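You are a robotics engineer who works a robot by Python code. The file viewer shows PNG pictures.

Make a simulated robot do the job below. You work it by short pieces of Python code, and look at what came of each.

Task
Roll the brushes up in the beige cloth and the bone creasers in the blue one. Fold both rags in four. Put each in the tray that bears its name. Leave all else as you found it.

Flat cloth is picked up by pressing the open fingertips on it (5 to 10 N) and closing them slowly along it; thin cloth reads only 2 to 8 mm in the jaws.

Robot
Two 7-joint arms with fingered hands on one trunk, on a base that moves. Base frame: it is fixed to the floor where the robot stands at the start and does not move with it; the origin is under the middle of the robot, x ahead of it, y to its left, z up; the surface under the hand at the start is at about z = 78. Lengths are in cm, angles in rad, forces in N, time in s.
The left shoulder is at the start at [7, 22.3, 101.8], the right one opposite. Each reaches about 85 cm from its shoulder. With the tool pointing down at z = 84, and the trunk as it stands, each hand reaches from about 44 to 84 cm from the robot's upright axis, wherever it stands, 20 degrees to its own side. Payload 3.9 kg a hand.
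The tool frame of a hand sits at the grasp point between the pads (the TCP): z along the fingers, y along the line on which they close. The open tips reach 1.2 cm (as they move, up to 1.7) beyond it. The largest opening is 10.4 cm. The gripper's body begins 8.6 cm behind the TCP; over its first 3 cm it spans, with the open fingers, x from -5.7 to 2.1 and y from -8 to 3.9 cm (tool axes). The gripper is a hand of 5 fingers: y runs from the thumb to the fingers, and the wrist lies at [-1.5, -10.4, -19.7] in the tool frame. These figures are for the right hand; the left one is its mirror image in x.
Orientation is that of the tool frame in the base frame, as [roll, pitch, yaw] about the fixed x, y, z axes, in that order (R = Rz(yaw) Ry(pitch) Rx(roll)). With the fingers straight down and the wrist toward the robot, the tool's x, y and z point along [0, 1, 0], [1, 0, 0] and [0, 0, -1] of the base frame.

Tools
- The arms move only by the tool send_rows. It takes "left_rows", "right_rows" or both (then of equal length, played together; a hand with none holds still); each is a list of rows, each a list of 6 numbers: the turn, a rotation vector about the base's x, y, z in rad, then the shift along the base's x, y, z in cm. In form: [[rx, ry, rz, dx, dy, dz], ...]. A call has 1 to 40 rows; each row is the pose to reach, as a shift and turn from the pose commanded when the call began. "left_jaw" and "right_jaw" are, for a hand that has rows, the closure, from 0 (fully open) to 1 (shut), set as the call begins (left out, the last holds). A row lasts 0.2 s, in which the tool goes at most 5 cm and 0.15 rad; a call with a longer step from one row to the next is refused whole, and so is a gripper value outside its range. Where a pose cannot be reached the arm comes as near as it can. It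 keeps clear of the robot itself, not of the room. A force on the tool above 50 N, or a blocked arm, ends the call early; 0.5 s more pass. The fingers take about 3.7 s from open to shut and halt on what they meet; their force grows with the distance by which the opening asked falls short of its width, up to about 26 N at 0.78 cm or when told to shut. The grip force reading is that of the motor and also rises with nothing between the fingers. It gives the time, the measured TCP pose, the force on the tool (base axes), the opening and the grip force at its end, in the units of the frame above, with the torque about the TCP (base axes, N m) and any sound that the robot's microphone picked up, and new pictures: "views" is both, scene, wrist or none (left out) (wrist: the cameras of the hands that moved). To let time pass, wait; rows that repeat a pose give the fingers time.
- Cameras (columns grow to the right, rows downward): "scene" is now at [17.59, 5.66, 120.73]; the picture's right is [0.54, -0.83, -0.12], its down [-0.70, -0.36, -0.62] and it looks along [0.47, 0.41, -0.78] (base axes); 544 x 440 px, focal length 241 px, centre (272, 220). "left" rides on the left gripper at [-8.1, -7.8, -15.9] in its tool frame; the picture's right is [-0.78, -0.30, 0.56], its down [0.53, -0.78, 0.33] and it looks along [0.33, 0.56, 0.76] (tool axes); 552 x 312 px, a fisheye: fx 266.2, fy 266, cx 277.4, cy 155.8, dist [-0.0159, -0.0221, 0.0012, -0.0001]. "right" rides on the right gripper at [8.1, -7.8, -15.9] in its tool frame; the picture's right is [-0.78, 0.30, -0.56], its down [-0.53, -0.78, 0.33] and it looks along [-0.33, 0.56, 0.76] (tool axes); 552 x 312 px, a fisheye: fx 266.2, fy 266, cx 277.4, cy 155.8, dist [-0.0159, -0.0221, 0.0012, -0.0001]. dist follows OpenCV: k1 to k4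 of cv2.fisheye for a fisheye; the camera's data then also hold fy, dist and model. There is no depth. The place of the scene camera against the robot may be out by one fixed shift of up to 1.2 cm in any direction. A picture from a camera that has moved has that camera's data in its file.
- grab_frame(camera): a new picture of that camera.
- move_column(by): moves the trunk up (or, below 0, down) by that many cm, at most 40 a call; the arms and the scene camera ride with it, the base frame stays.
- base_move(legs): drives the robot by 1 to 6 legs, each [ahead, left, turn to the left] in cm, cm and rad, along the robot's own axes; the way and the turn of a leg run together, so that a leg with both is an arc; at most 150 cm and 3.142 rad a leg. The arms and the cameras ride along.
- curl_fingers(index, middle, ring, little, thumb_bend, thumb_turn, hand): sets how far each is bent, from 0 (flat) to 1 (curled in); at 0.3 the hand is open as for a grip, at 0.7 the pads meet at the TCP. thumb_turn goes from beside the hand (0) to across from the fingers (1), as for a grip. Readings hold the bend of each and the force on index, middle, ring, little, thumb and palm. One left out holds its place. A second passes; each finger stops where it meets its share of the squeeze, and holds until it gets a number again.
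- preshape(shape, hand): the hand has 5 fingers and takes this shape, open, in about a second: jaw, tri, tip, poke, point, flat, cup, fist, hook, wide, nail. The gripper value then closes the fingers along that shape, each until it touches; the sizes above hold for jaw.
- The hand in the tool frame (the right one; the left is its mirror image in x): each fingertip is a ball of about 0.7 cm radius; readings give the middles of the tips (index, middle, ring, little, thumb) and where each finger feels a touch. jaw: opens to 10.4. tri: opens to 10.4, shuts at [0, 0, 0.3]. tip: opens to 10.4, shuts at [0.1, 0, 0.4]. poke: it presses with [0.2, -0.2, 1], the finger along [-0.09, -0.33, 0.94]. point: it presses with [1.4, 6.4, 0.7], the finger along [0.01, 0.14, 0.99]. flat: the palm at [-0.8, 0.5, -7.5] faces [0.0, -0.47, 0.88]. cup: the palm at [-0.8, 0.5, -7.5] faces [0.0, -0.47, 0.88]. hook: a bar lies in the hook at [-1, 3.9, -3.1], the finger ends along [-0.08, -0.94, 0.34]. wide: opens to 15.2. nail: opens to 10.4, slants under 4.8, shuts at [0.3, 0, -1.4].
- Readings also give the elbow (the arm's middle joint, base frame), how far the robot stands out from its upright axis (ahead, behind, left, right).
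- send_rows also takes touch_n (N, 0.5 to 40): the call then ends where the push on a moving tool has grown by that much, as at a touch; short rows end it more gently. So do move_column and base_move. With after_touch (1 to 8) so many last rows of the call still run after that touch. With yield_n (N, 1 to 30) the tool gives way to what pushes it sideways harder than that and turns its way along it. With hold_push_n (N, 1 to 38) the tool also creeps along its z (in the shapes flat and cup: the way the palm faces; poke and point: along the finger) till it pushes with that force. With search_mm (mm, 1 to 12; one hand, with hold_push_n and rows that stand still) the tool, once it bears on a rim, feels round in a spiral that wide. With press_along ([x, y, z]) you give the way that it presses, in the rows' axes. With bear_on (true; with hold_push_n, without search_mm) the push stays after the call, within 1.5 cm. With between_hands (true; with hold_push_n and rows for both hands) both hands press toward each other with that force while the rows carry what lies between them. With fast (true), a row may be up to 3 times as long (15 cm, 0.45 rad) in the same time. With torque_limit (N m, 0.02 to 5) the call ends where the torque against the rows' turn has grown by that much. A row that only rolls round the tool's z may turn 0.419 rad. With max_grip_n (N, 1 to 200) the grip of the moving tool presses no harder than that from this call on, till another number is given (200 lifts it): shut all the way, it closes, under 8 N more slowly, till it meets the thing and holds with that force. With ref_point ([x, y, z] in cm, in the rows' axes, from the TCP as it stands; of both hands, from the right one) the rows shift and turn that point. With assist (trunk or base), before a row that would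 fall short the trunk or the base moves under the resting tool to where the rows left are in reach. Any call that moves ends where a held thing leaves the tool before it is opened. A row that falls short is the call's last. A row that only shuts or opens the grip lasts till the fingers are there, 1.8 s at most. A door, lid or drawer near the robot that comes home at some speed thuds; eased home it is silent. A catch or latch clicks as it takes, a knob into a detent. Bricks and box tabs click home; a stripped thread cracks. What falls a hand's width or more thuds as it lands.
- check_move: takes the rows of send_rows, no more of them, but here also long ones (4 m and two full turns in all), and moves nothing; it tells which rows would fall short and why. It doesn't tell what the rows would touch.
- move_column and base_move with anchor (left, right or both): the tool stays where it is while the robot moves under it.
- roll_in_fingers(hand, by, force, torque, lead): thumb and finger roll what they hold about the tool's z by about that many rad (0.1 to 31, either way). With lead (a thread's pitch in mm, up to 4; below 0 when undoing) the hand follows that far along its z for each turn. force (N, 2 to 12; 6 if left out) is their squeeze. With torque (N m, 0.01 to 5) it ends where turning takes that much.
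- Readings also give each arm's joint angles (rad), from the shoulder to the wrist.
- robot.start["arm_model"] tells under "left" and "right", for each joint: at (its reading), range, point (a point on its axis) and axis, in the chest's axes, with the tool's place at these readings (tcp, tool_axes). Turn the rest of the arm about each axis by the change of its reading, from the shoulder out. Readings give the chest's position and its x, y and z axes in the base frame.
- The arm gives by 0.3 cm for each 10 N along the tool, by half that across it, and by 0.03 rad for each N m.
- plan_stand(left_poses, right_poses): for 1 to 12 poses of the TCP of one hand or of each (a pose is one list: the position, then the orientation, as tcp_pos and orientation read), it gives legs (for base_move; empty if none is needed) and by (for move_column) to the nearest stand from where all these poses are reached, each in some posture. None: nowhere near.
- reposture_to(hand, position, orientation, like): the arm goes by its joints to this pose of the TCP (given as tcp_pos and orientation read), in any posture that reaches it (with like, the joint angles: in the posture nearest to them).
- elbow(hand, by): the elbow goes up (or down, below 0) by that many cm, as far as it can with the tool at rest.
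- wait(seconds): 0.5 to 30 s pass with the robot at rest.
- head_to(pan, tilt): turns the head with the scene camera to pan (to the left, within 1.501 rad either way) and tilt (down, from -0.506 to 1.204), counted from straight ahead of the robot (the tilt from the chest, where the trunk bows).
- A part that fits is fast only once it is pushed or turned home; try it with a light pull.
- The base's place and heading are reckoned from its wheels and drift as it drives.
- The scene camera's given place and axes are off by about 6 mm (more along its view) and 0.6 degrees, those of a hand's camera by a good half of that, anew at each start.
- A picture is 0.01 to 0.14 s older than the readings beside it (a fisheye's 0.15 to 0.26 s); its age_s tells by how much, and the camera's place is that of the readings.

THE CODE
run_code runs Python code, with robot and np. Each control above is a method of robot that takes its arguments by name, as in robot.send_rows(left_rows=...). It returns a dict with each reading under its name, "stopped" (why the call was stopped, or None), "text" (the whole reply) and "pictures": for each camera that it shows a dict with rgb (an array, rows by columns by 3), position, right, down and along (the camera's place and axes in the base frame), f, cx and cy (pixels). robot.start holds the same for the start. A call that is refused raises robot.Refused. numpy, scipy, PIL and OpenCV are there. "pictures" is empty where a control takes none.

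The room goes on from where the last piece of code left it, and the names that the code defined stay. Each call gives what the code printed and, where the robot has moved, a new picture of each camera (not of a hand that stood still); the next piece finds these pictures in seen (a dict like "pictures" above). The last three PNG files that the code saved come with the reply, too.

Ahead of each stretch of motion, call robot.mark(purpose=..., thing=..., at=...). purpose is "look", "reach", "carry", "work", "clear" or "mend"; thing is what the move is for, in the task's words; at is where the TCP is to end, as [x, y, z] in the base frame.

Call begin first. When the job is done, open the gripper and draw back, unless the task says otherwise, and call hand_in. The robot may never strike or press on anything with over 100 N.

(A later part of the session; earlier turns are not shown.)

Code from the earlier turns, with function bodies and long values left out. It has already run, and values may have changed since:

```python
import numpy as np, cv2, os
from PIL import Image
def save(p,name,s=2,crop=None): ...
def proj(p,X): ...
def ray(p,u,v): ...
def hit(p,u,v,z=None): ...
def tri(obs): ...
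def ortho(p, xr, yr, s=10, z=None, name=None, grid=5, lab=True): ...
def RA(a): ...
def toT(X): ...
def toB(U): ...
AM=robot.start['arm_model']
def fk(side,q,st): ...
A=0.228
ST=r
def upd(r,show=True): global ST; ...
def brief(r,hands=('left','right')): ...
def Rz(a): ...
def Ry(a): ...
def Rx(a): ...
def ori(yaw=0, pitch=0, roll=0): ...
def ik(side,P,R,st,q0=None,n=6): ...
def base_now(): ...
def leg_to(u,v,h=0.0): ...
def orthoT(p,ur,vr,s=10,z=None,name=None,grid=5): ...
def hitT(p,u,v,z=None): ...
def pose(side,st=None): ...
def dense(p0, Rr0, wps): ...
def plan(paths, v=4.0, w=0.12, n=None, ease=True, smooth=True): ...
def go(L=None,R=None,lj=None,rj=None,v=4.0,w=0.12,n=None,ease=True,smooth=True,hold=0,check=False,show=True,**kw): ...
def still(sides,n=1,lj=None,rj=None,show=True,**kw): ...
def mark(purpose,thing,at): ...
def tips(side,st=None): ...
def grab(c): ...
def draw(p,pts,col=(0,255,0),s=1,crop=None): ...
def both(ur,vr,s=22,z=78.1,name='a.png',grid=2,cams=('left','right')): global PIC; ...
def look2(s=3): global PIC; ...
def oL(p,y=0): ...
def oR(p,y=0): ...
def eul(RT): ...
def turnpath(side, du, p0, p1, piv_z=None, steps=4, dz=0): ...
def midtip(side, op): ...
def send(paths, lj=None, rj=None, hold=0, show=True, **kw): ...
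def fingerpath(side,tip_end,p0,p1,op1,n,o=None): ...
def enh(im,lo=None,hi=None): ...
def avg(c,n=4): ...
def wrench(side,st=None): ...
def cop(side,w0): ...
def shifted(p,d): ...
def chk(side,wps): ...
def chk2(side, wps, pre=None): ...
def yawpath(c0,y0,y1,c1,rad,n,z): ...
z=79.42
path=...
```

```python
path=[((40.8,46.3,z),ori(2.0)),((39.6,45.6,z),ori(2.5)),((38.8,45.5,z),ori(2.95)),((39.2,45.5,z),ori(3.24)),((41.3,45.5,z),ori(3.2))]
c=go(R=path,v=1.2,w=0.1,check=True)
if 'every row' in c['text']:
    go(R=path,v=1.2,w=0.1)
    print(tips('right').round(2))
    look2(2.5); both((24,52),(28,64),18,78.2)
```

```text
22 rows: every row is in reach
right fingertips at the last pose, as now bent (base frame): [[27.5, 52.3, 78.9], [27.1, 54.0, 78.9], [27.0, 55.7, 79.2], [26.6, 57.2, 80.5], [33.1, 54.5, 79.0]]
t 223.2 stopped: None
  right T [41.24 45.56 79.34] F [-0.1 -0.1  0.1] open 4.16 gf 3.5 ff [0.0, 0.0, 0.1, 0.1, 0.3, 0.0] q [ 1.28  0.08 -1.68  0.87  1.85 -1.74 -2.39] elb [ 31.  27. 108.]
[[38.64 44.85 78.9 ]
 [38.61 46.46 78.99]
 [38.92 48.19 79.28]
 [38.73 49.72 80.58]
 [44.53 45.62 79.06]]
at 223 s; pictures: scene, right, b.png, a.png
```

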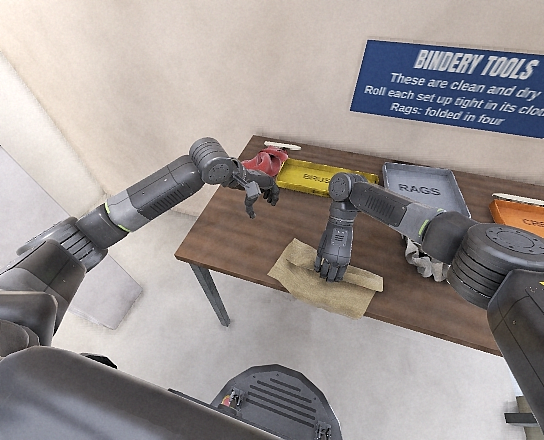

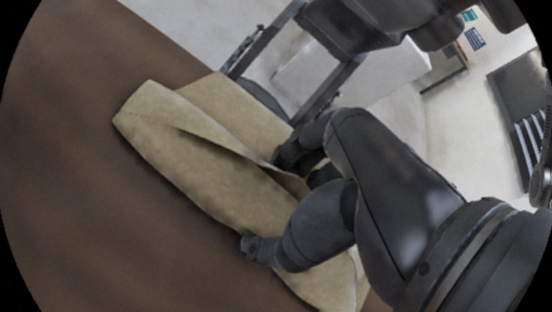

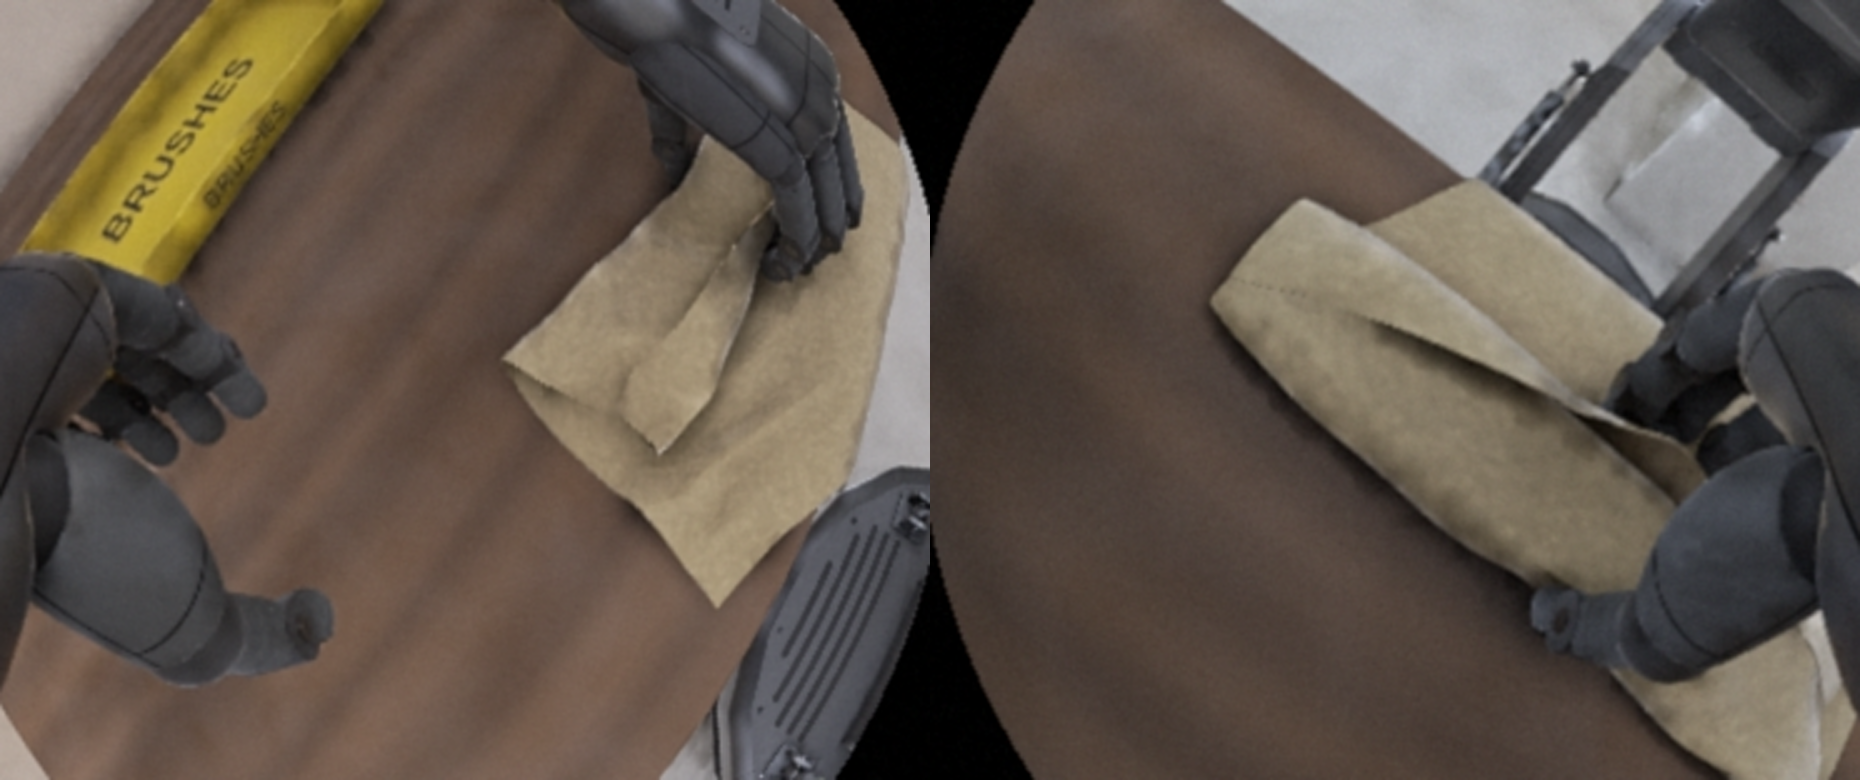

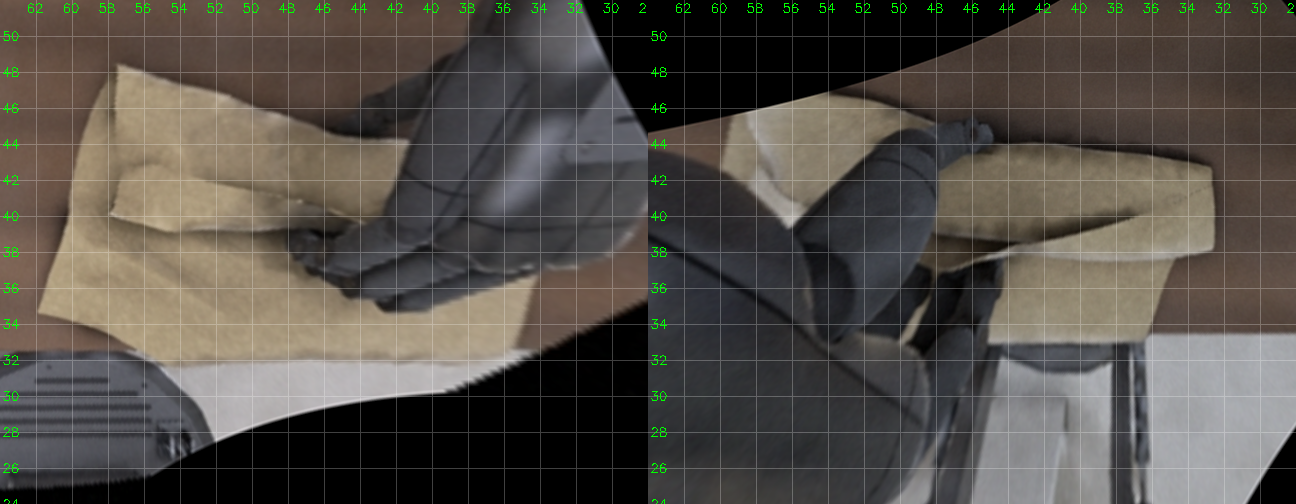

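```python
def at_tip(side,k,target,R,op=None):
    loc=np.array(ST[side+'_fingertips'])[k]
    return np.array(target,float)-R@loc
RL=ori(-0.25,-0.15,0)
p1=at_tip('left',1,(37.6,57.6,80.3),RL); p2=at_tip('left',1,(37.6,57.6,78.6),RL)
print(p1,p2)
c=go(L=[(p1+[1,2.5,4],RL),(p1,RL),(p2,RL)],check=True)
if 'every row' in c['text']:
    mark('reach','beige cloth',p2)
    go(L=[(p1+[1,2.5,4],RL),(p1,RL)],v=[4,2.5])
    print(tips('left').round(2))
    look2(2.5); both((24,52),(28,64),18,78.2)
```

```text
[33.80999312 57.43245411 80.16592448] [33.80999312 57.43245411 78.46592448]
7 rows: every row is in reach
left fingertips at the last pose, as now bent (base frame): [[23.5, 62.8, 78.6], [23.6, 64.5, 78.7], [23.6, 66.2, 79.1], [23.6, 67.6, 80.4], [16.4, 63.6, 77.7]]
t 225.4 stopped: None
  left T [33.74 57.39 80.21] F [-0.3  0.2  0.4] open 5.61 gf 0.1 ff [0.0, 0.0, 0.0, 0.0, 0.1, 0.0] q [ 0.32  0.58 -1.    2.22 -0.06 -1.33  0.91] elb [ 9. 89. 92.]
[[37.05 55.85 80.39]
 [37.53 57.55 80.36]
 [37.9  59.13 80.81]
 [38.25 60.49 82.05]
 [30.34 58.28 79.39]]
at 225 s; pictures: scene, left, b.png, a.png
```

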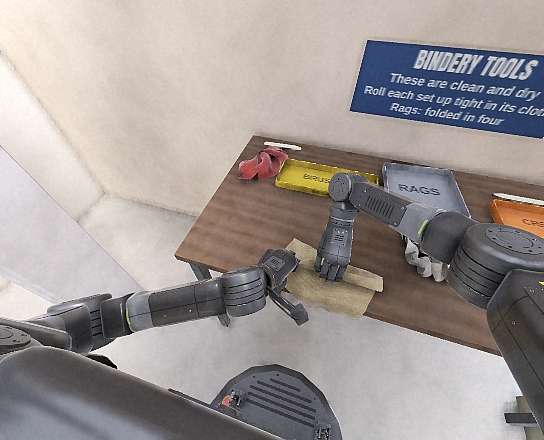

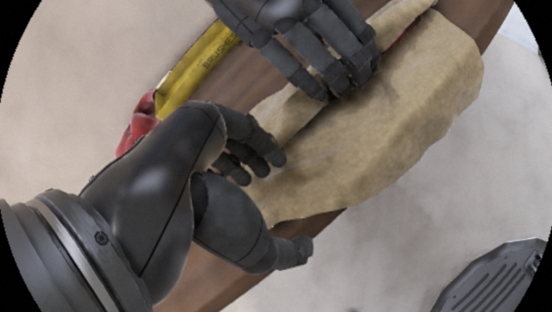

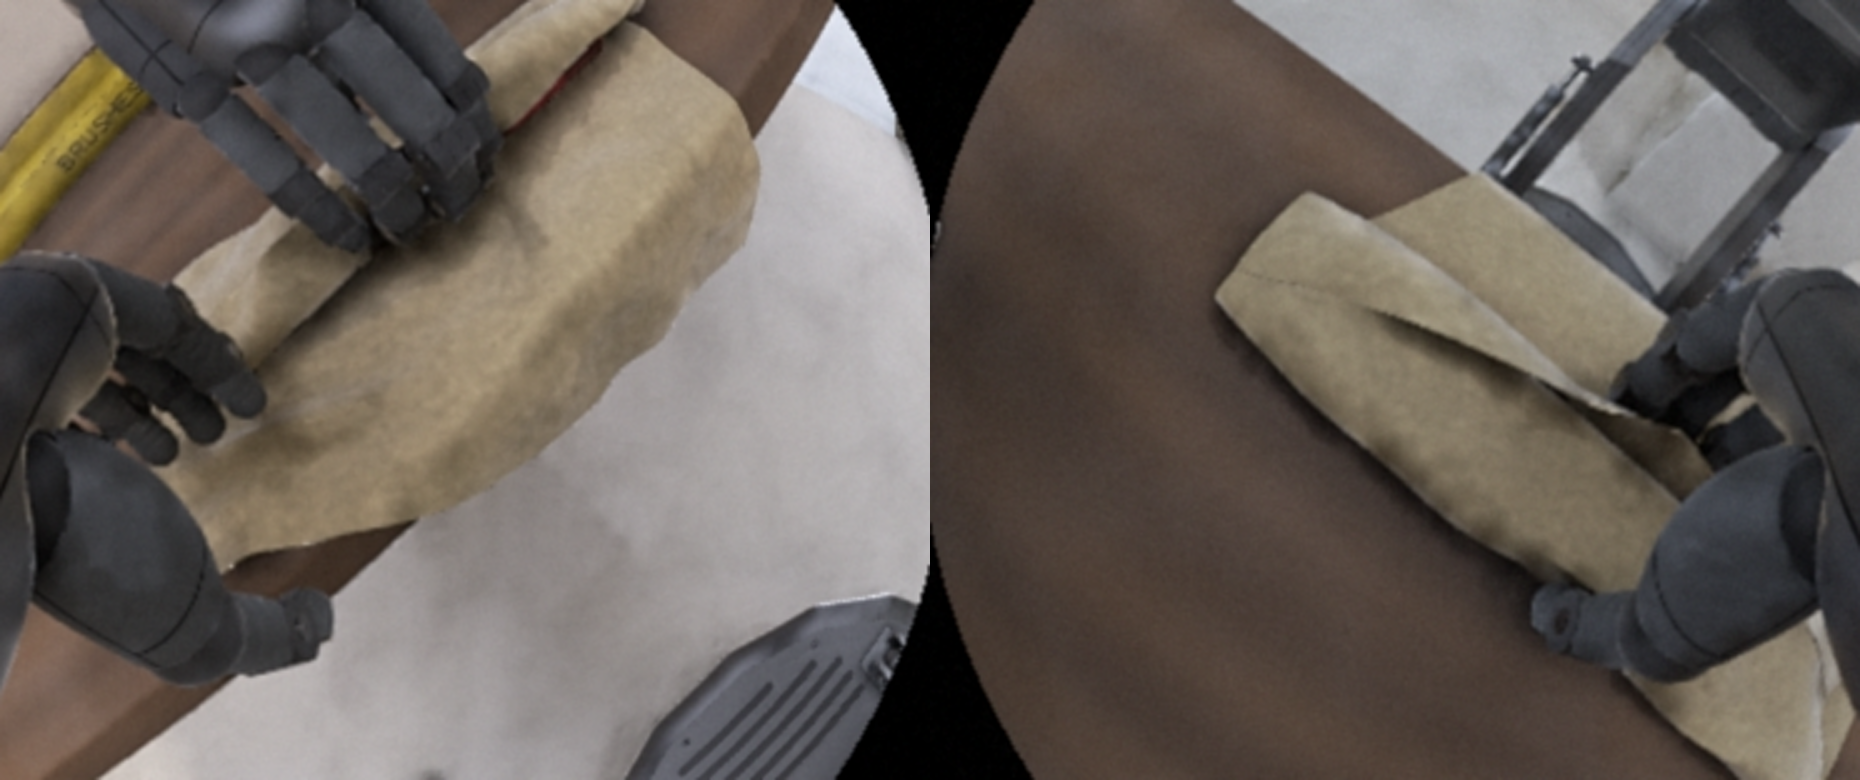

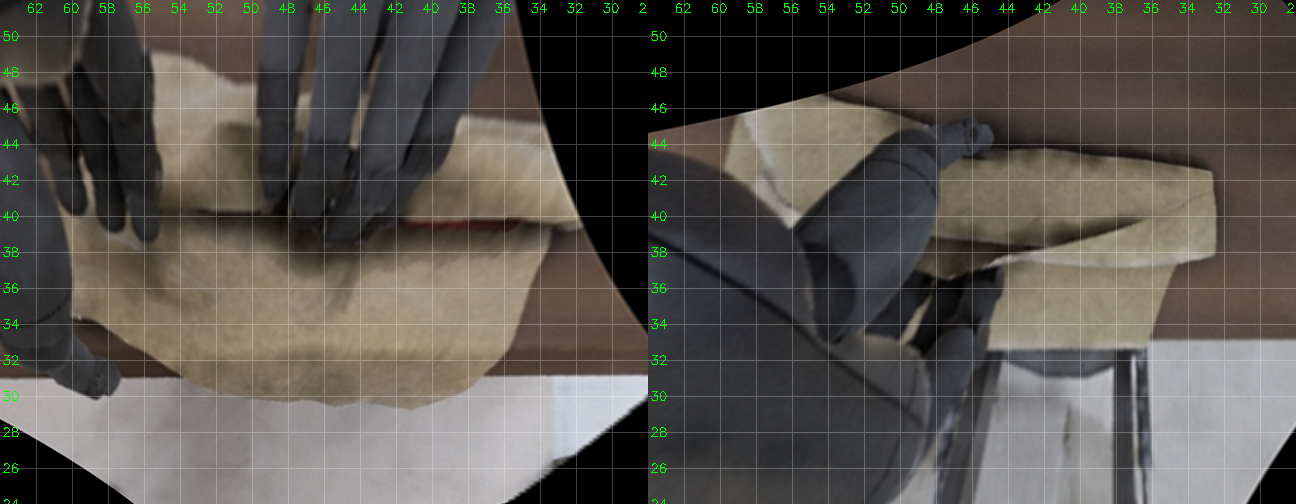

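```python
go(L=[(p2,RL)],v=0.5,touch_n=2.5)
print(tips('left').round(2))
mark('work','beige cloth',(30.5,57,78.5))
pl,Rl=pose('left'); pr,Rr_=pose('right')
go(L=[(pl+[-1.8,0,0],Rl)],R=[(pr+[1.6,0,0.2],Rr_)],v=0.5)
print(tips('left').round(2))
look2(2.5); both((24,52),(28,64),18,78.2)
```

```text
t 227.2 stopped: stopped in row 5 (left hand): the force on the tool changed by as much as was asked; the commanded pose now lies on the row's line, as far along as the tool got
  left T [33.84 57.47 78.66] F [-0.1 -0.2  1.3] open 5.64 gf 0.1 ff [0.1, 0.0, 0.0, 0.0, 0.0, 0.1] q [ 0.3   0.58 -1.    2.18 -0.07 -1.28  0.92] elb [ 8. 89. 92.]
[[37.14 55.92 78.81]
 [37.63 57.63 78.77]
 [38.   59.21 79.21]
 [38.37 60.57 80.45]
 [30.43 58.36 77.87]]
t 228.7 stopped: None
  left T [32.08 57.42 78.69] F [0.  0.1 0.3] open 5.61 gf 0.1 ff [0.0, 0.1, 0.1, 0.0, 0.0, 0.0] q [ 0.26  0.58 -1.02  2.22 -0.11 -1.3   0.93] elb [ 7. 89. 92.]
  right T [42.85 45.53 79.58] F [ 0.3 -0.7 -0.4] open 4.12 gf 2.8 ff [0.0, 0.0, 0.0, 0.0, 0.3, 0.0] q [ 1.29  0.02 -1.68  0.74  1.84 -1.77 -2.46] elb [ 31.  29. 109.]
[[35.38 55.87 78.83]
 [35.7  57.57 78.76]
 [36.24 59.16 79.24]
 [36.61 60.52 80.48]
 [28.67 58.31 77.91]]
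at 229 s; pictures: scene, right, left, b.png, a.png
```

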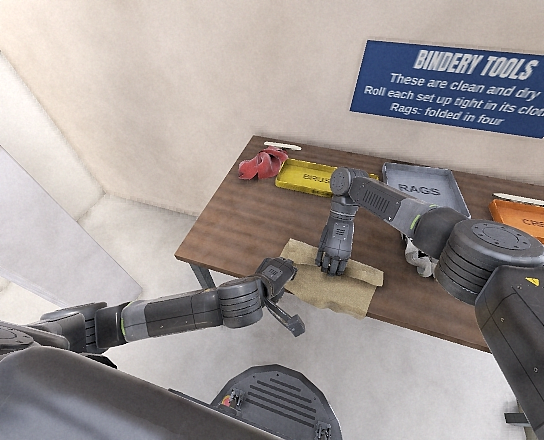

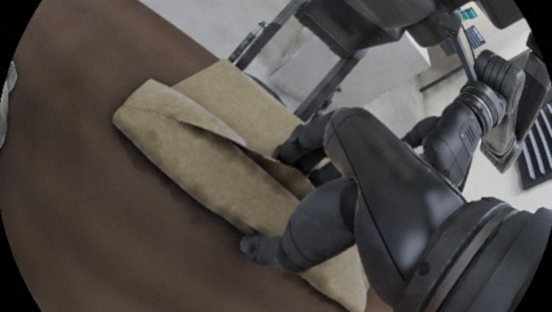

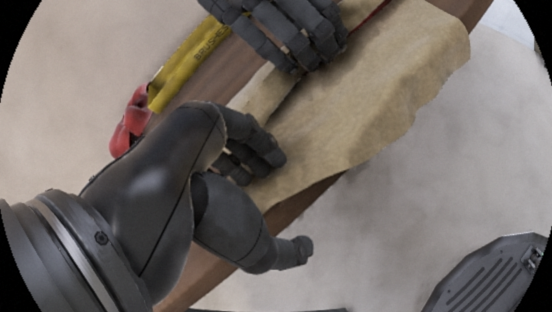

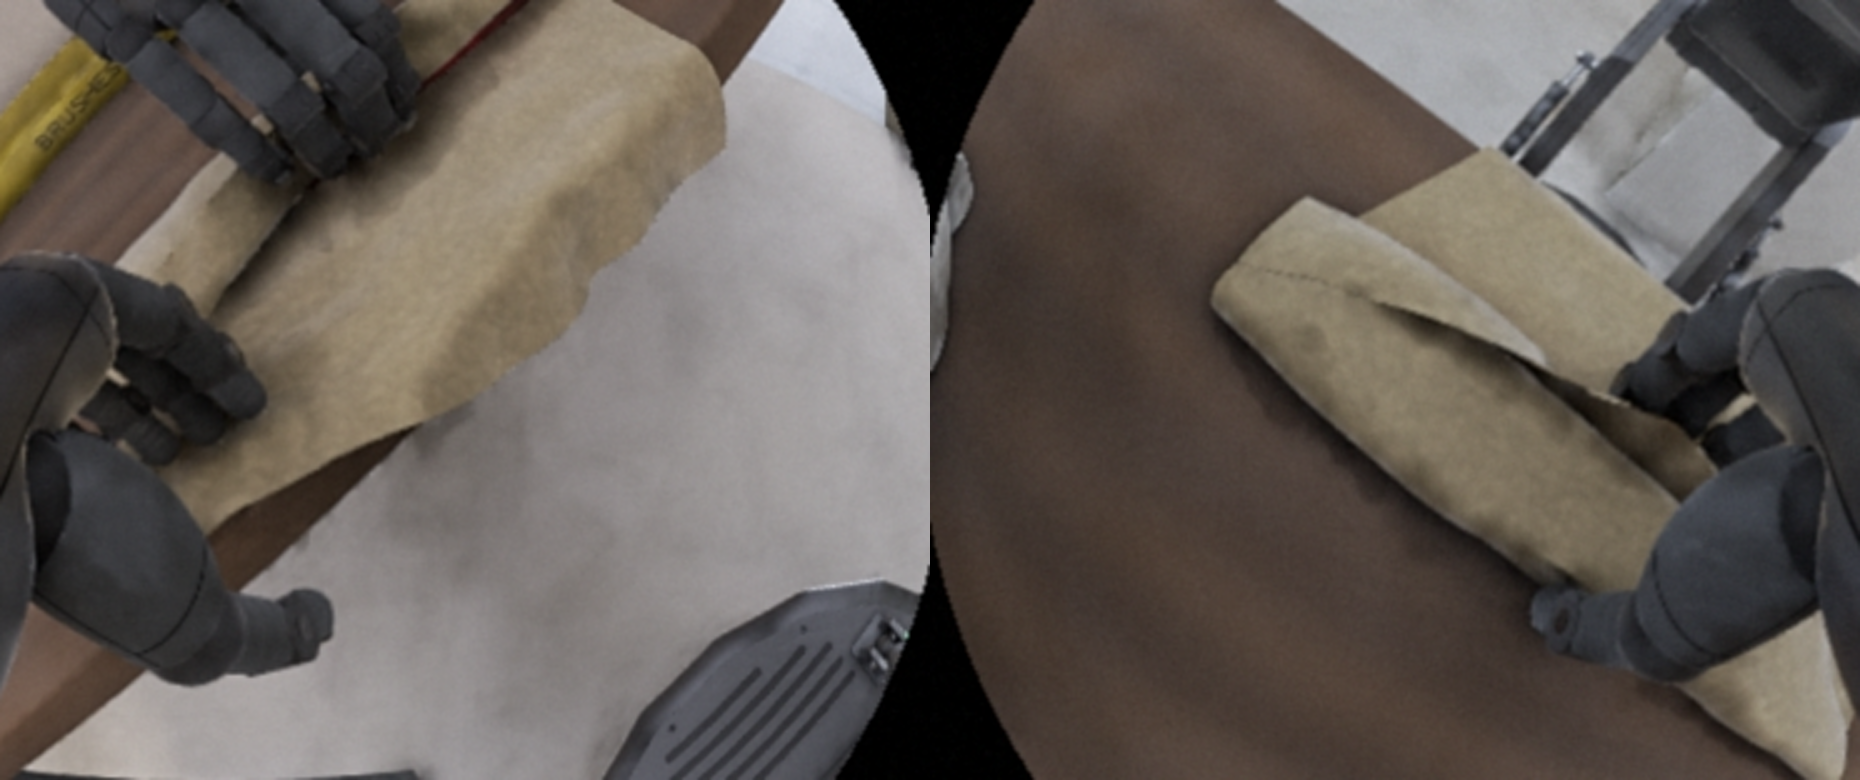

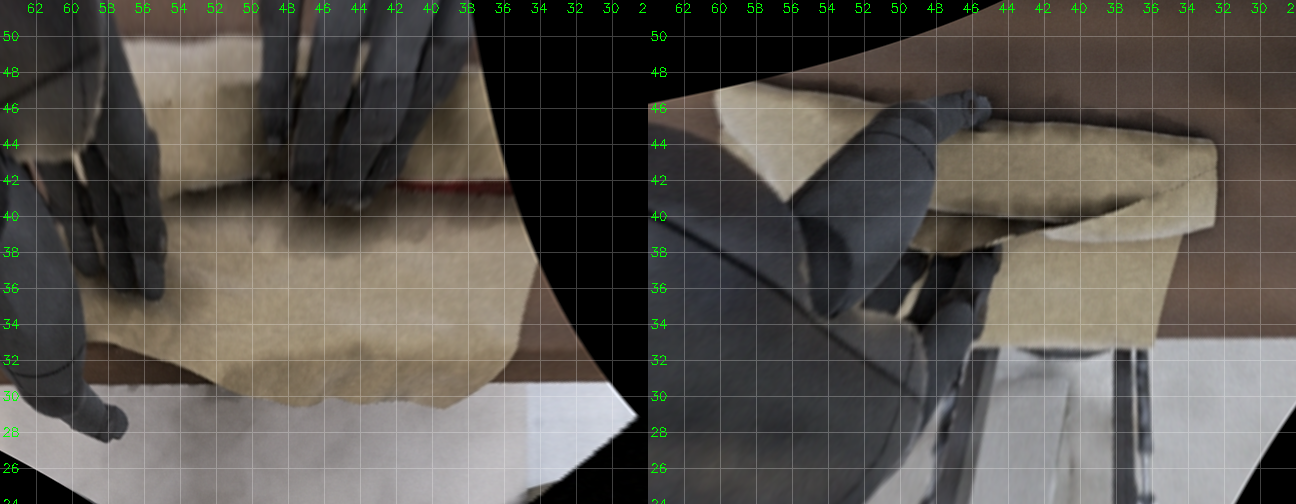

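```python
pl,Rl=pose('left'); pr,Rr_=pose('right')
go(L=[(pl+[-0.3,0,-0.15],Rl),(pl+[-1.8,0,-0.17],Rl)],R=[(pr+[0.2,0,0],Rr_),(pr+[1.8,0,0],Rr_)],v=0.5)
print(tips('left').round(2))
look2(2.5); both((24,52),(28,64),18,78.2)
p=avg('scene',4); save(p,'s.png',6,(250,210,410,340))
```

```text
t 230.2 stopped: None
  left T [30.31 57.45 78.63] F [ 1.9 -1.6  3.2] open 5.74 gf 0.1 ff [0.0, 0.1, 0.1, 0.0, 0.0, 0.1] q [ 0.22  0.6  -1.03  2.26 -0.17 -1.31  0.95] elb [ 6. 90. 92.]
  right T [44.58 45.54 79.49] F [-1.3  0.8  0.2] open 4.09 gf 3.2 ff [0.0, 0.0, 0.0, 0.0, 0.3, 0.1] q [ 1.28 -0.07 -1.68  0.53  1.83 -1.81 -2.58] elb [ 31.  32. 109.]
[[33.61 55.9  78.8 ]
 [34.31 57.58 78.75]
 [34.47 59.19 79.2 ]
 [34.83 60.56 80.44]
 [26.9  58.33 77.82]]
at 230 s; pictures: scene, right, left, b.png, a.png, s.png
```

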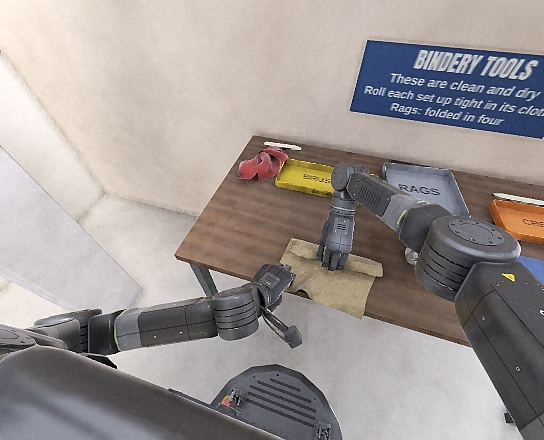

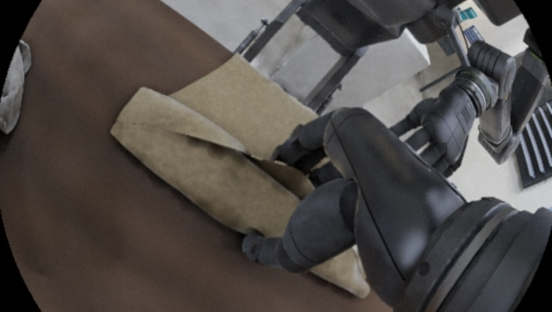

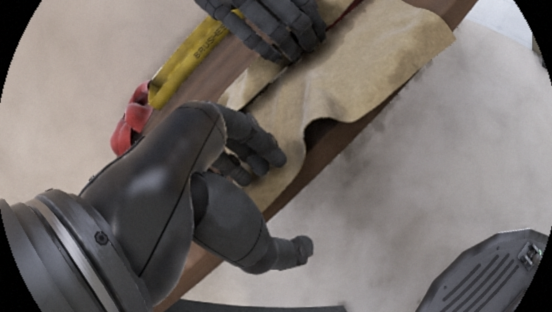

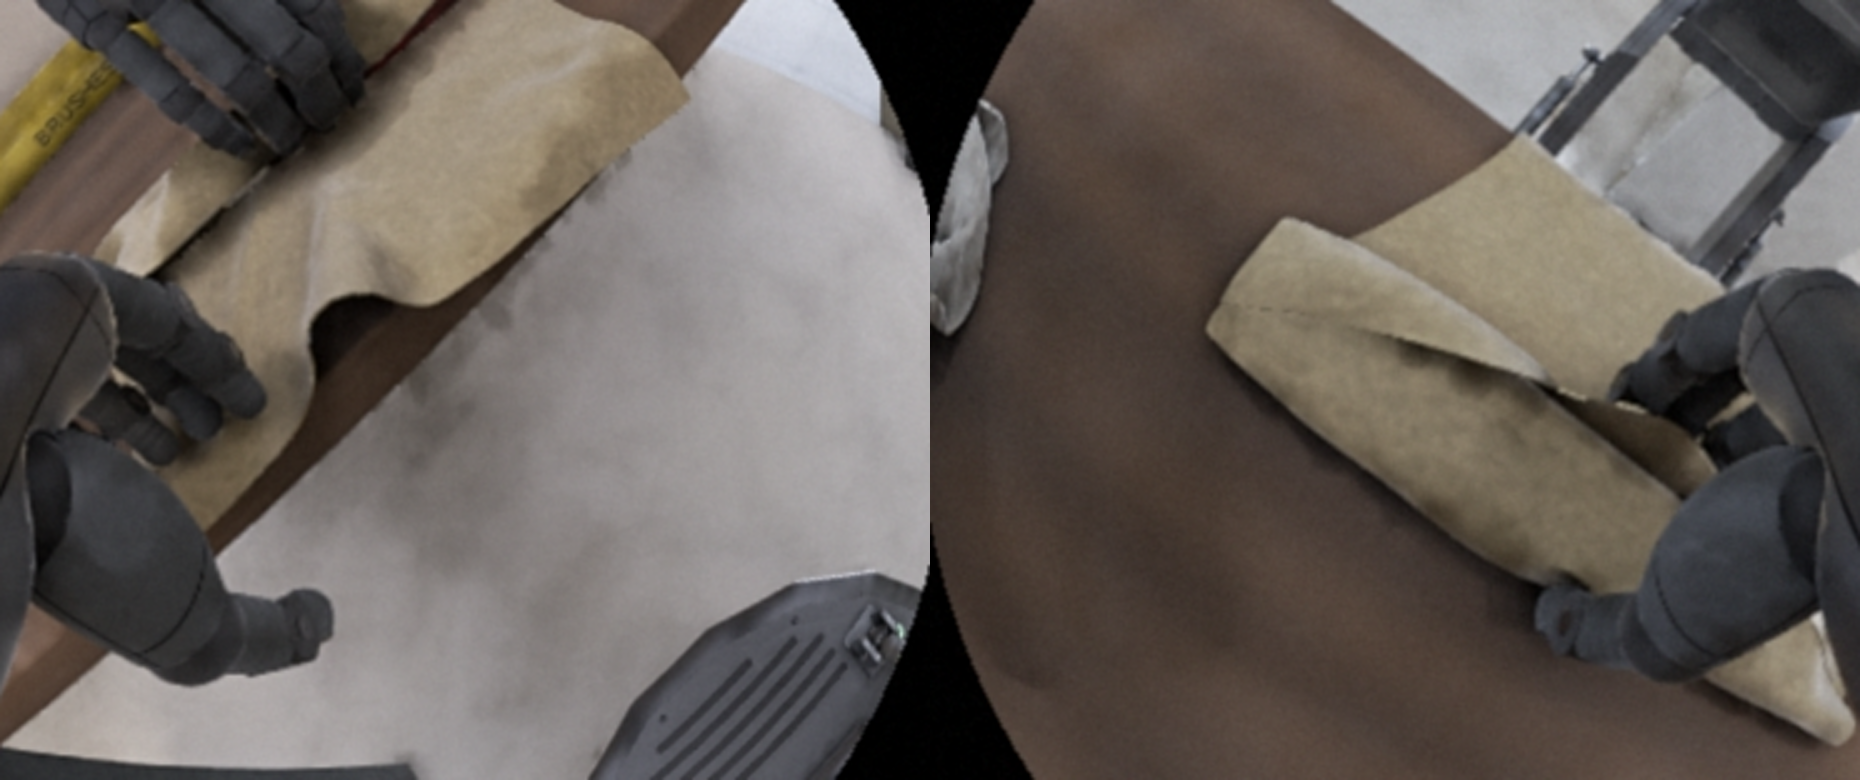

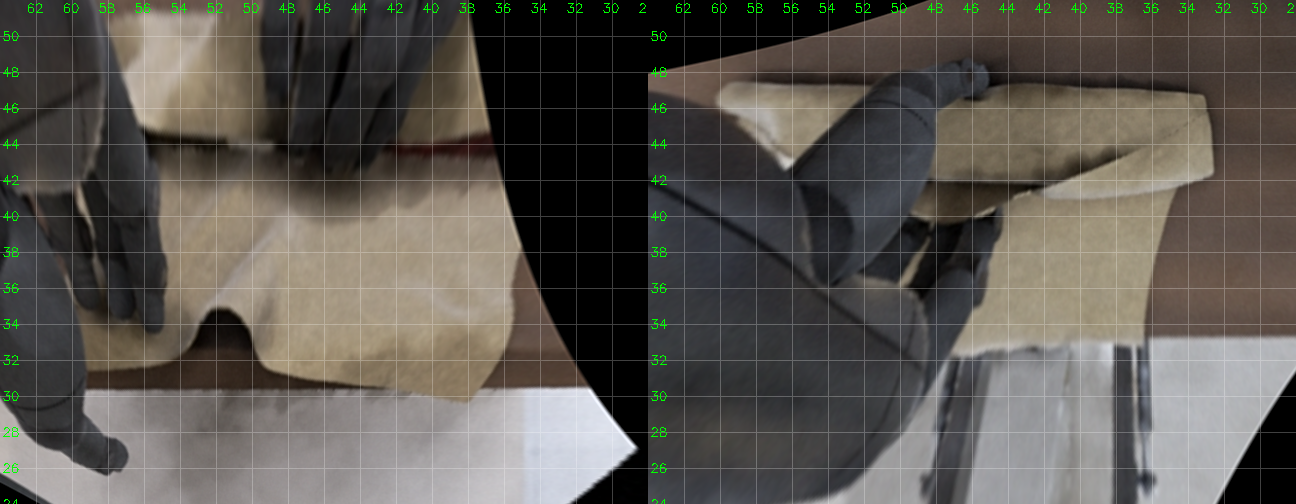

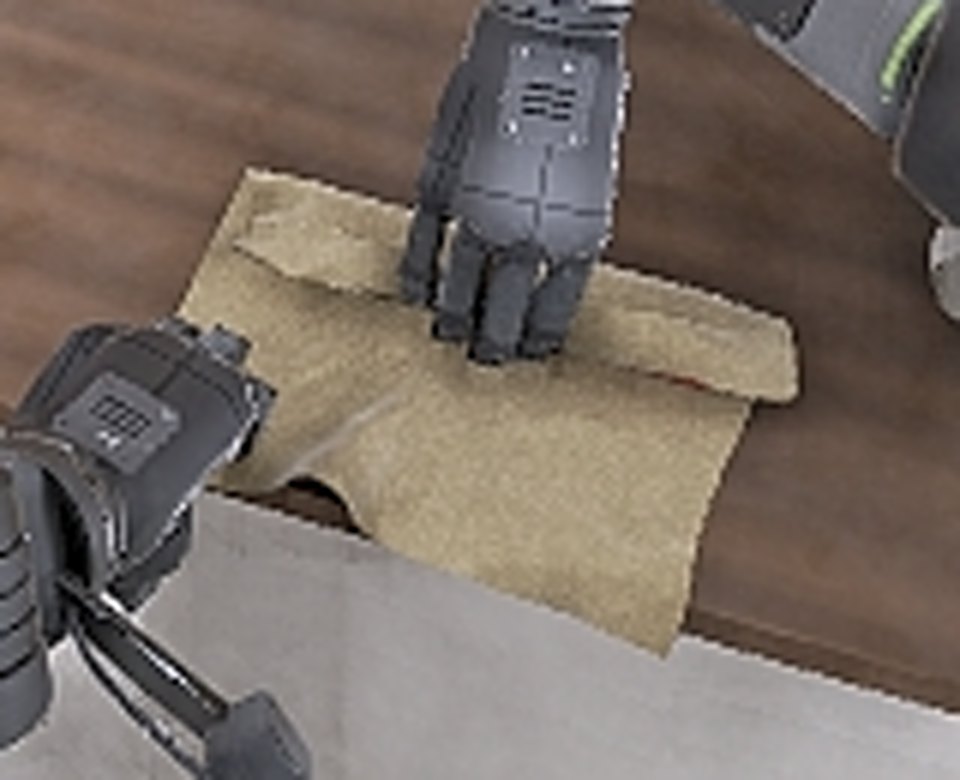

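```python
PL=avg('left',6);PS=avg('scene',6)
QL=shifted(PL,[0.2,-0.3,0]);QS=shifted(PS,[0.5,1.5,0])
for k,(a,b) in {'corner R':((688,98),(665,657)),'arch top':((355,293),(305,478)),'arch R foot':((430,307),(368,537))}.items():
    X,e=tri([(QL,a[0]/2.5+180-.3,a[1]/2.5-.3),(QS,b[0]/6+250-.4,b[1]/6+210-.4)]); print(k,toT(X).round(2),np.round(e,2))
# thumb outline in the tool's plane x=0
p,R=pose('left'); 
def onplane(pic,px,x0=0):
    d=R.T@toT(ray(pic,*px)); o=R.T@(toT(pic['position'])-p); t=(x0-o[0])/d[0]; return (o+t*d).round(2)
ys=np.arange(8,-10,-0.025); zs=np.arange(-12,3,0.025)
Z,Y=np.meshgrid(zs,ys)
Pts=np.stack([np.zeros_like(Y),Y,Z],-1)@R.T+p
uv=proj(PL,Pts@RA(A).T).astype(np.float32)
im=cv2.remap(PL['rgb'],uv[...,0],uv[...,1],cv2.INTER_CUBIC)
for y in range(-9,8):
    r=int((8-y)/0.025); cv2.line(im,(0,r),(im.shape[1],r),(255,255,255),1); cv2.putText(im,str(y),(2,r-2),0,0.45,(0,255,0),1)
for zz in range(-11,3):
    c=int((zz+12)/0.025); cv2.line(im,(c,0),(c,im.shape[0]),(255,255,255),1); cv2.putText(im,str(zz),(c+2,12),0,0.45,(0,255,0),1)
Image.fromarray(im).save('a.png'); print(np.array(ST['left_fingertips']))
save(PL,'l.png',4,(230,0,480,280))
```

```text
corner R [30.92 36.82 76.52] [0.13 0.13]
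arch top [32.41 51.88 80.04] [0.86 0.86]
arch R foot [31.93 49.58 77.57] [0.01 0.01]
[[-0.67  3.57  0.37]
 [ 1.13  3.81  0.46]
 [ 2.73  3.64 -0.03]
 [ 4.14  3.83 -1.25]
 [ 0.01 -3.6   0.27]]
at 230 s; pictures: a.png, l.png
```

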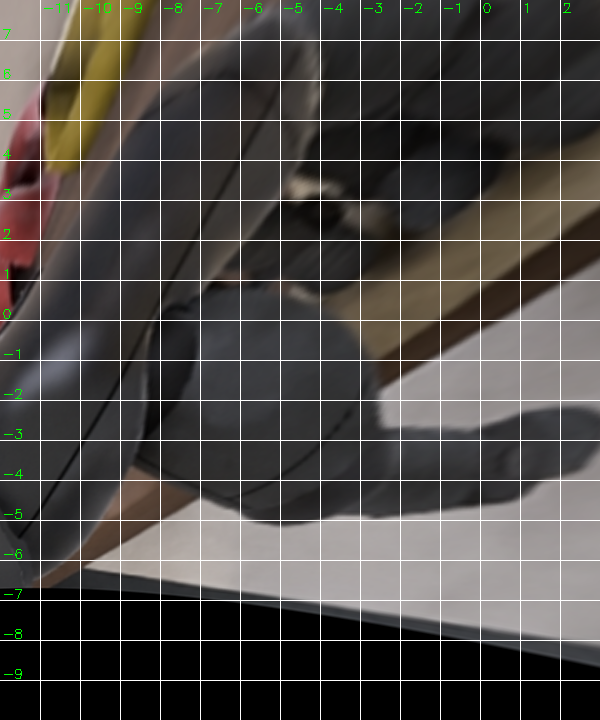

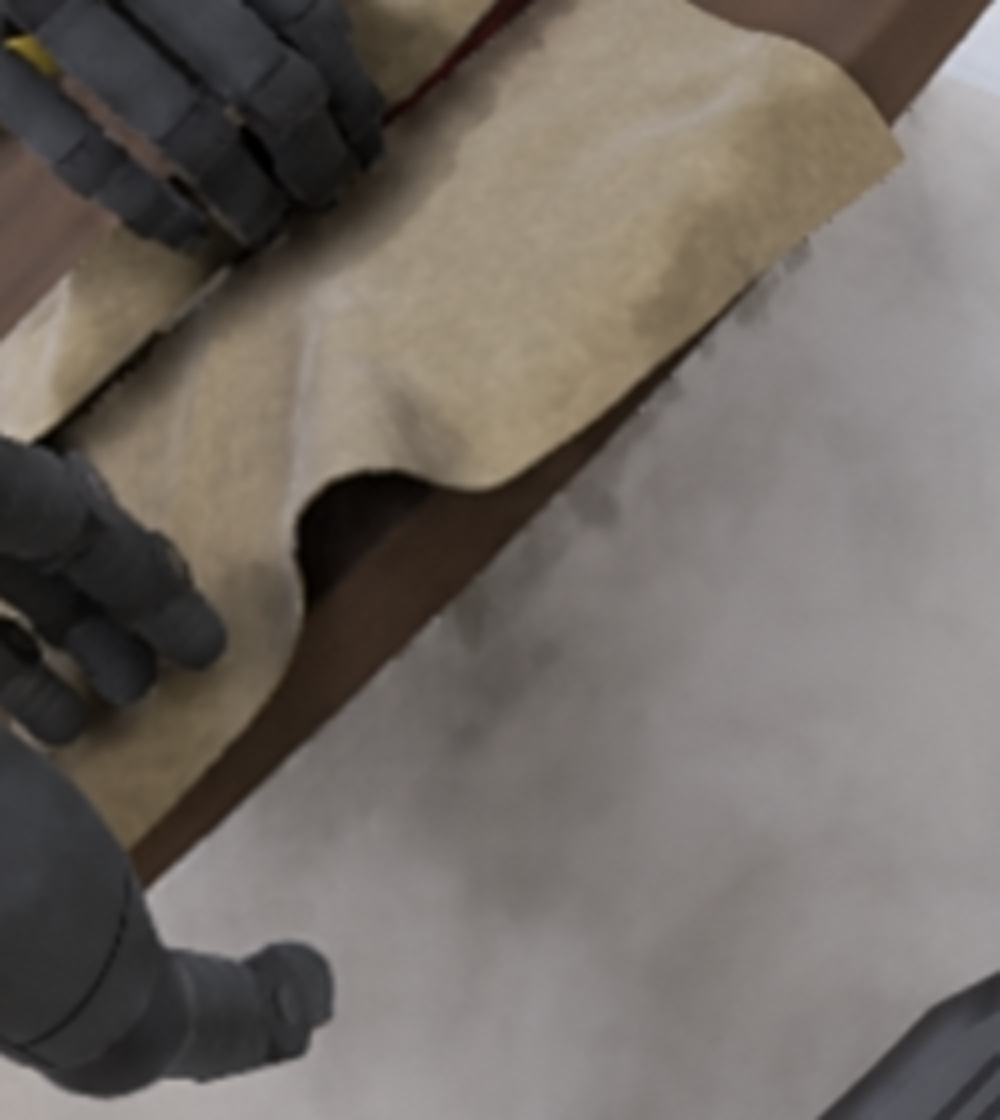

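```python
def st_at(u,v,h=0.0,dz=0):
    # reading as it would be with the base elsewhere (square to the table)
    st=dict(ST); b=np.array(base_now()[:2]) ; d=toB(np.array([u-b[0],v-b[1],dz]))
    st['chest position']=(np.array(ST['chest position'])+d).tolist(); return st
print(base_now())
def reach(side,p,R,st,q0=None):
    e,q,m,el=ik(side,toB(np.array(p,float)),RA(A)@R,st,q0,n=2); return round(e,2),q.round(2),round(m,2),toT(el).round(0)
for bu in (-2,-10,-16):
    st=st_at(bu,48)
    print('base',bu)
    for side,v,sg in (('left',57.5,-1),('right',39,1)):
        q0=[0.3,0.58,-1,2.2,0,-1,0.9]
        for p,pit in (((33,v,77),-1.0),((42,v,88),-0.4),((52,v,80),0.1)):
            print(' ',side,p,pit,reach(side,p,ori(0,pit,sg*0.17),st,q0))
```

```text
(array([-2.0865711, 50.0262873]), 0.0010000000000000009)
Traceback (most recent call last):
  File "code89", line 9, in <module>
    st=st_at(bu,48)
  File "code89", line 3, in st_at
    st=dict(ST); b=np.array(base_now()[:2]) ; d=toB(np.array([u-b[0],v-b[1],dz]))
                   ~~~~~~~~^^^^^^^^^^^^^^^^
ValueError: setting an array element with a sequence. The requested array has an inhomogeneous shape after 1 dimensions. The detected shape was (2,) + inhomogeneous part.
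at 230 s; pictures: none, as the robot has not moved
```

```python
def st_at(u,v,h=0.0,dz=0):
    st=dict(ST); b=base_now()[0]; d=toB(np.array([u-b[0],v-b[1],dz]))
    st['chest position']=(np.array(ST['chest position'])+d).tolist(); return st
for bu in (-2,-10,-16):
    st=st_at(bu,48)
    print('base',bu)
    for side,v,sg in (('left',57.5,-1),('right',39,1)):
        q0=[0.3,0.58,-1,2.2,0,-1,0.9]
        for p,pit in (((33,v,77),-1.0),((42,v,88),-0.4),((52,v,80),0.1)):
            print(' ',side,p,pit,reach(side,p,ori(0,pit,sg*0.17),st,q0))
print(AM['left']['range'], ST['stands out'])
```

```text
base -2
  left (33, 57.5, 77) -1.0 (np.float64(0.0), array([-0.1 ,  0.56, -1.02,  1.78,  1.4 ,  0.98, -1.01]), np.float64(0.74), array([-3., 86., 90.]))
  left (42, 57.5, 88) -0.4 (np.float64(0.0), array([ 0.23,  0.46, -0.68,  2.22, -0.16, -1.21,  0.91]), np.float64(0.3), array([ 7., 84., 90.]))
  left (52, 57.5, 80) 0.1 (np.float64(0.0), array([ 0.99,  0.53, -1.26,  1.52,  0.67, -1.09,  1.09]), np.float64(0.92), array([ 24.,  85., 103.]))
  right (33, 39, 77) -1.0 (np.float64(0.0), array([-0.06,  0.57, -1.08,  1.78,  1.44,  1.04, -1.03]), np.float64(0.73), array([-2., 10., 90.]))
  right (42, 39, 88) -0.4 (np.float64(0.0), array([ 0.23,  0.45, -0.68,  2.22, -0.17, -1.21,  0.91]), np.float64(0.3), array([ 7., 13., 90.]))
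  right (52, 39, 80) 0.1 (np.float64(0.0), array([ 1.  ,  0.53, -1.28,  1.52,  0.67, -1.08,  1.11]), np.float64(0.92), array([ 24.,  11., 103.]))
base -10
  left (33, 57.5, 77) -1.0 (np.float64(0.01), array([ 0.11,  0.52, -1.05,  1.65,  1.55,  0.93, -1.  ]), np.float64(0.86), array([-5., 85., 90.]))
  left (42, 57.5, 88) -0.4 (np.float64(0.0), array([ 0.52,  0.51, -0.82,  1.96, -0.02, -1.12,  1.03]), np.float64(0.55), array([ 7., 85., 94.]))
  left (52, 57.5, 80) 0.1 (np.float64(0.0), array([ 1.08,  0.35, -1.23,  1.1 ,  0.8 , -0.96,  0.85]), np.float64(0.75), array([ 19.,  80., 104.]))
  right (33, 39, 77) -1.0 (np.float64(0.01), array([ 0.13,  0.53, -1.08,  1.65,  1.57,  0.95, -1.01]), np.float64(0.86), array([-4., 11., 90.]))
  right (42, 39, 88) -0.4 (np.float64(0.0), array([ 0.52,  0.51, -0.81,  1.96, -0.03, -1.13,  1.03]), np.float64(0.55), array([ 7., 11., 94.]))
  right (52, 39, 80) 0.1 (np.float64(0.0), array([ 1.1 ,  0.36, -1.27,  1.1 ,  0.81, -0.96,  0.87]), np.float64(0.76), array([ 20.,  16., 104.]))
base -16
  left (33, 57.5, 77) -1.0 (np.float64(0.0), array([ 0.25,  0.47, -1.04,  1.51,  1.6 ,  0.85, -0.96]), np.float64(0.87), array([-7., 84., 90.]))
  left (42, 57.5, 88) -0.4 (np.float64(0.0), array([ 0.7 ,  0.49, -0.9 ,  1.74,  0.07, -1.01,  1.06]), np.float64(0.77), array([ 5., 85., 97.]))
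  left (52, 57.5, 80) 0.1 (np.float64(0.0), array([ 1.18,  0.13, -1.19,  0.59,  0.96, -0.84,  0.54]), np.float64(0.53), array([ 16.,  73., 106.]))
  right (33, 39, 77) -1.0 (np.float64(0.01), array([ 0.25,  0.47, -1.04,  1.52,  1.61,  0.86, -0.97]), np.float64(0.87), array([-7., 13., 90.]))
  right (42, 39, 88) -0.4 (np.float64(0.0), array([ 0.7 ,  0.49, -0.9 ,  1.74,  0.06, -1.02,  1.07]), np.float64(0.77), array([ 5., 12., 97.]))
  right (52, 39, 80) 0.1 (np.float64(0.0), array([ 1.18,  0.13, -1.19,  0.6 ,  0.94, -0.84,  0.56]), np.float64(0.53), array([ 16.,  23., 106.]))
[[-1.15192, 2.96706], [-0.40143, 2.56563], [-2.56563, 2.56563], [0.03491, 2.51327], [-2.86234, 2.86234], [-2.00713, 2.00713], [-3.00197, 3.00197]] [64.0, 36.0, 47.0, 28.0]
at 230 s; pictures: none, as the robot has not moved
```

```python
pl,Rl=pose('left'); pr,Rr_=pose('right')
go(L=[(pl+[-1.35,0.4,-0.12],Rl)],R=[(pr+[-0.9,0,0],Rz(0.07)@Rr_)],v=0.5)
print(tips('left').round(2))
look2(2.5); both((24,52),(28,64),18,78.2)
```

```text
t 231.6 stopped: None
  left T [28.99 57.74 78.61] F [ 2.3 -2.4  5.7] open 5.61 gf 0.1 ff [0.1, 0.0, 0.1, 0.1, 0.0, 0.1] q [ 0.18  0.62 -1.04  2.29 -0.2  -1.31  0.96] elb [ 5. 90. 92.]
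  right T [43.68 45.52 79.52] F [-0.9  0.9 -0.2] open 4.09 gf 3.6 ff [0.1, 0.0, 0.0, 0.1, 0.2, 0.0] q [ 1.29 -0.04 -1.68  0.62  1.81 -1.81 -2.58] elb [ 31.  31. 109.]
[[32.29 56.19 78.8 ]
 [32.79 57.85 78.82]
 [33.15 59.48 79.2 ]
 [33.51 60.85 80.43]
 [25.59 58.64 77.78]]
at 232 s; pictures: scene, right, left, b.png, a.png
```

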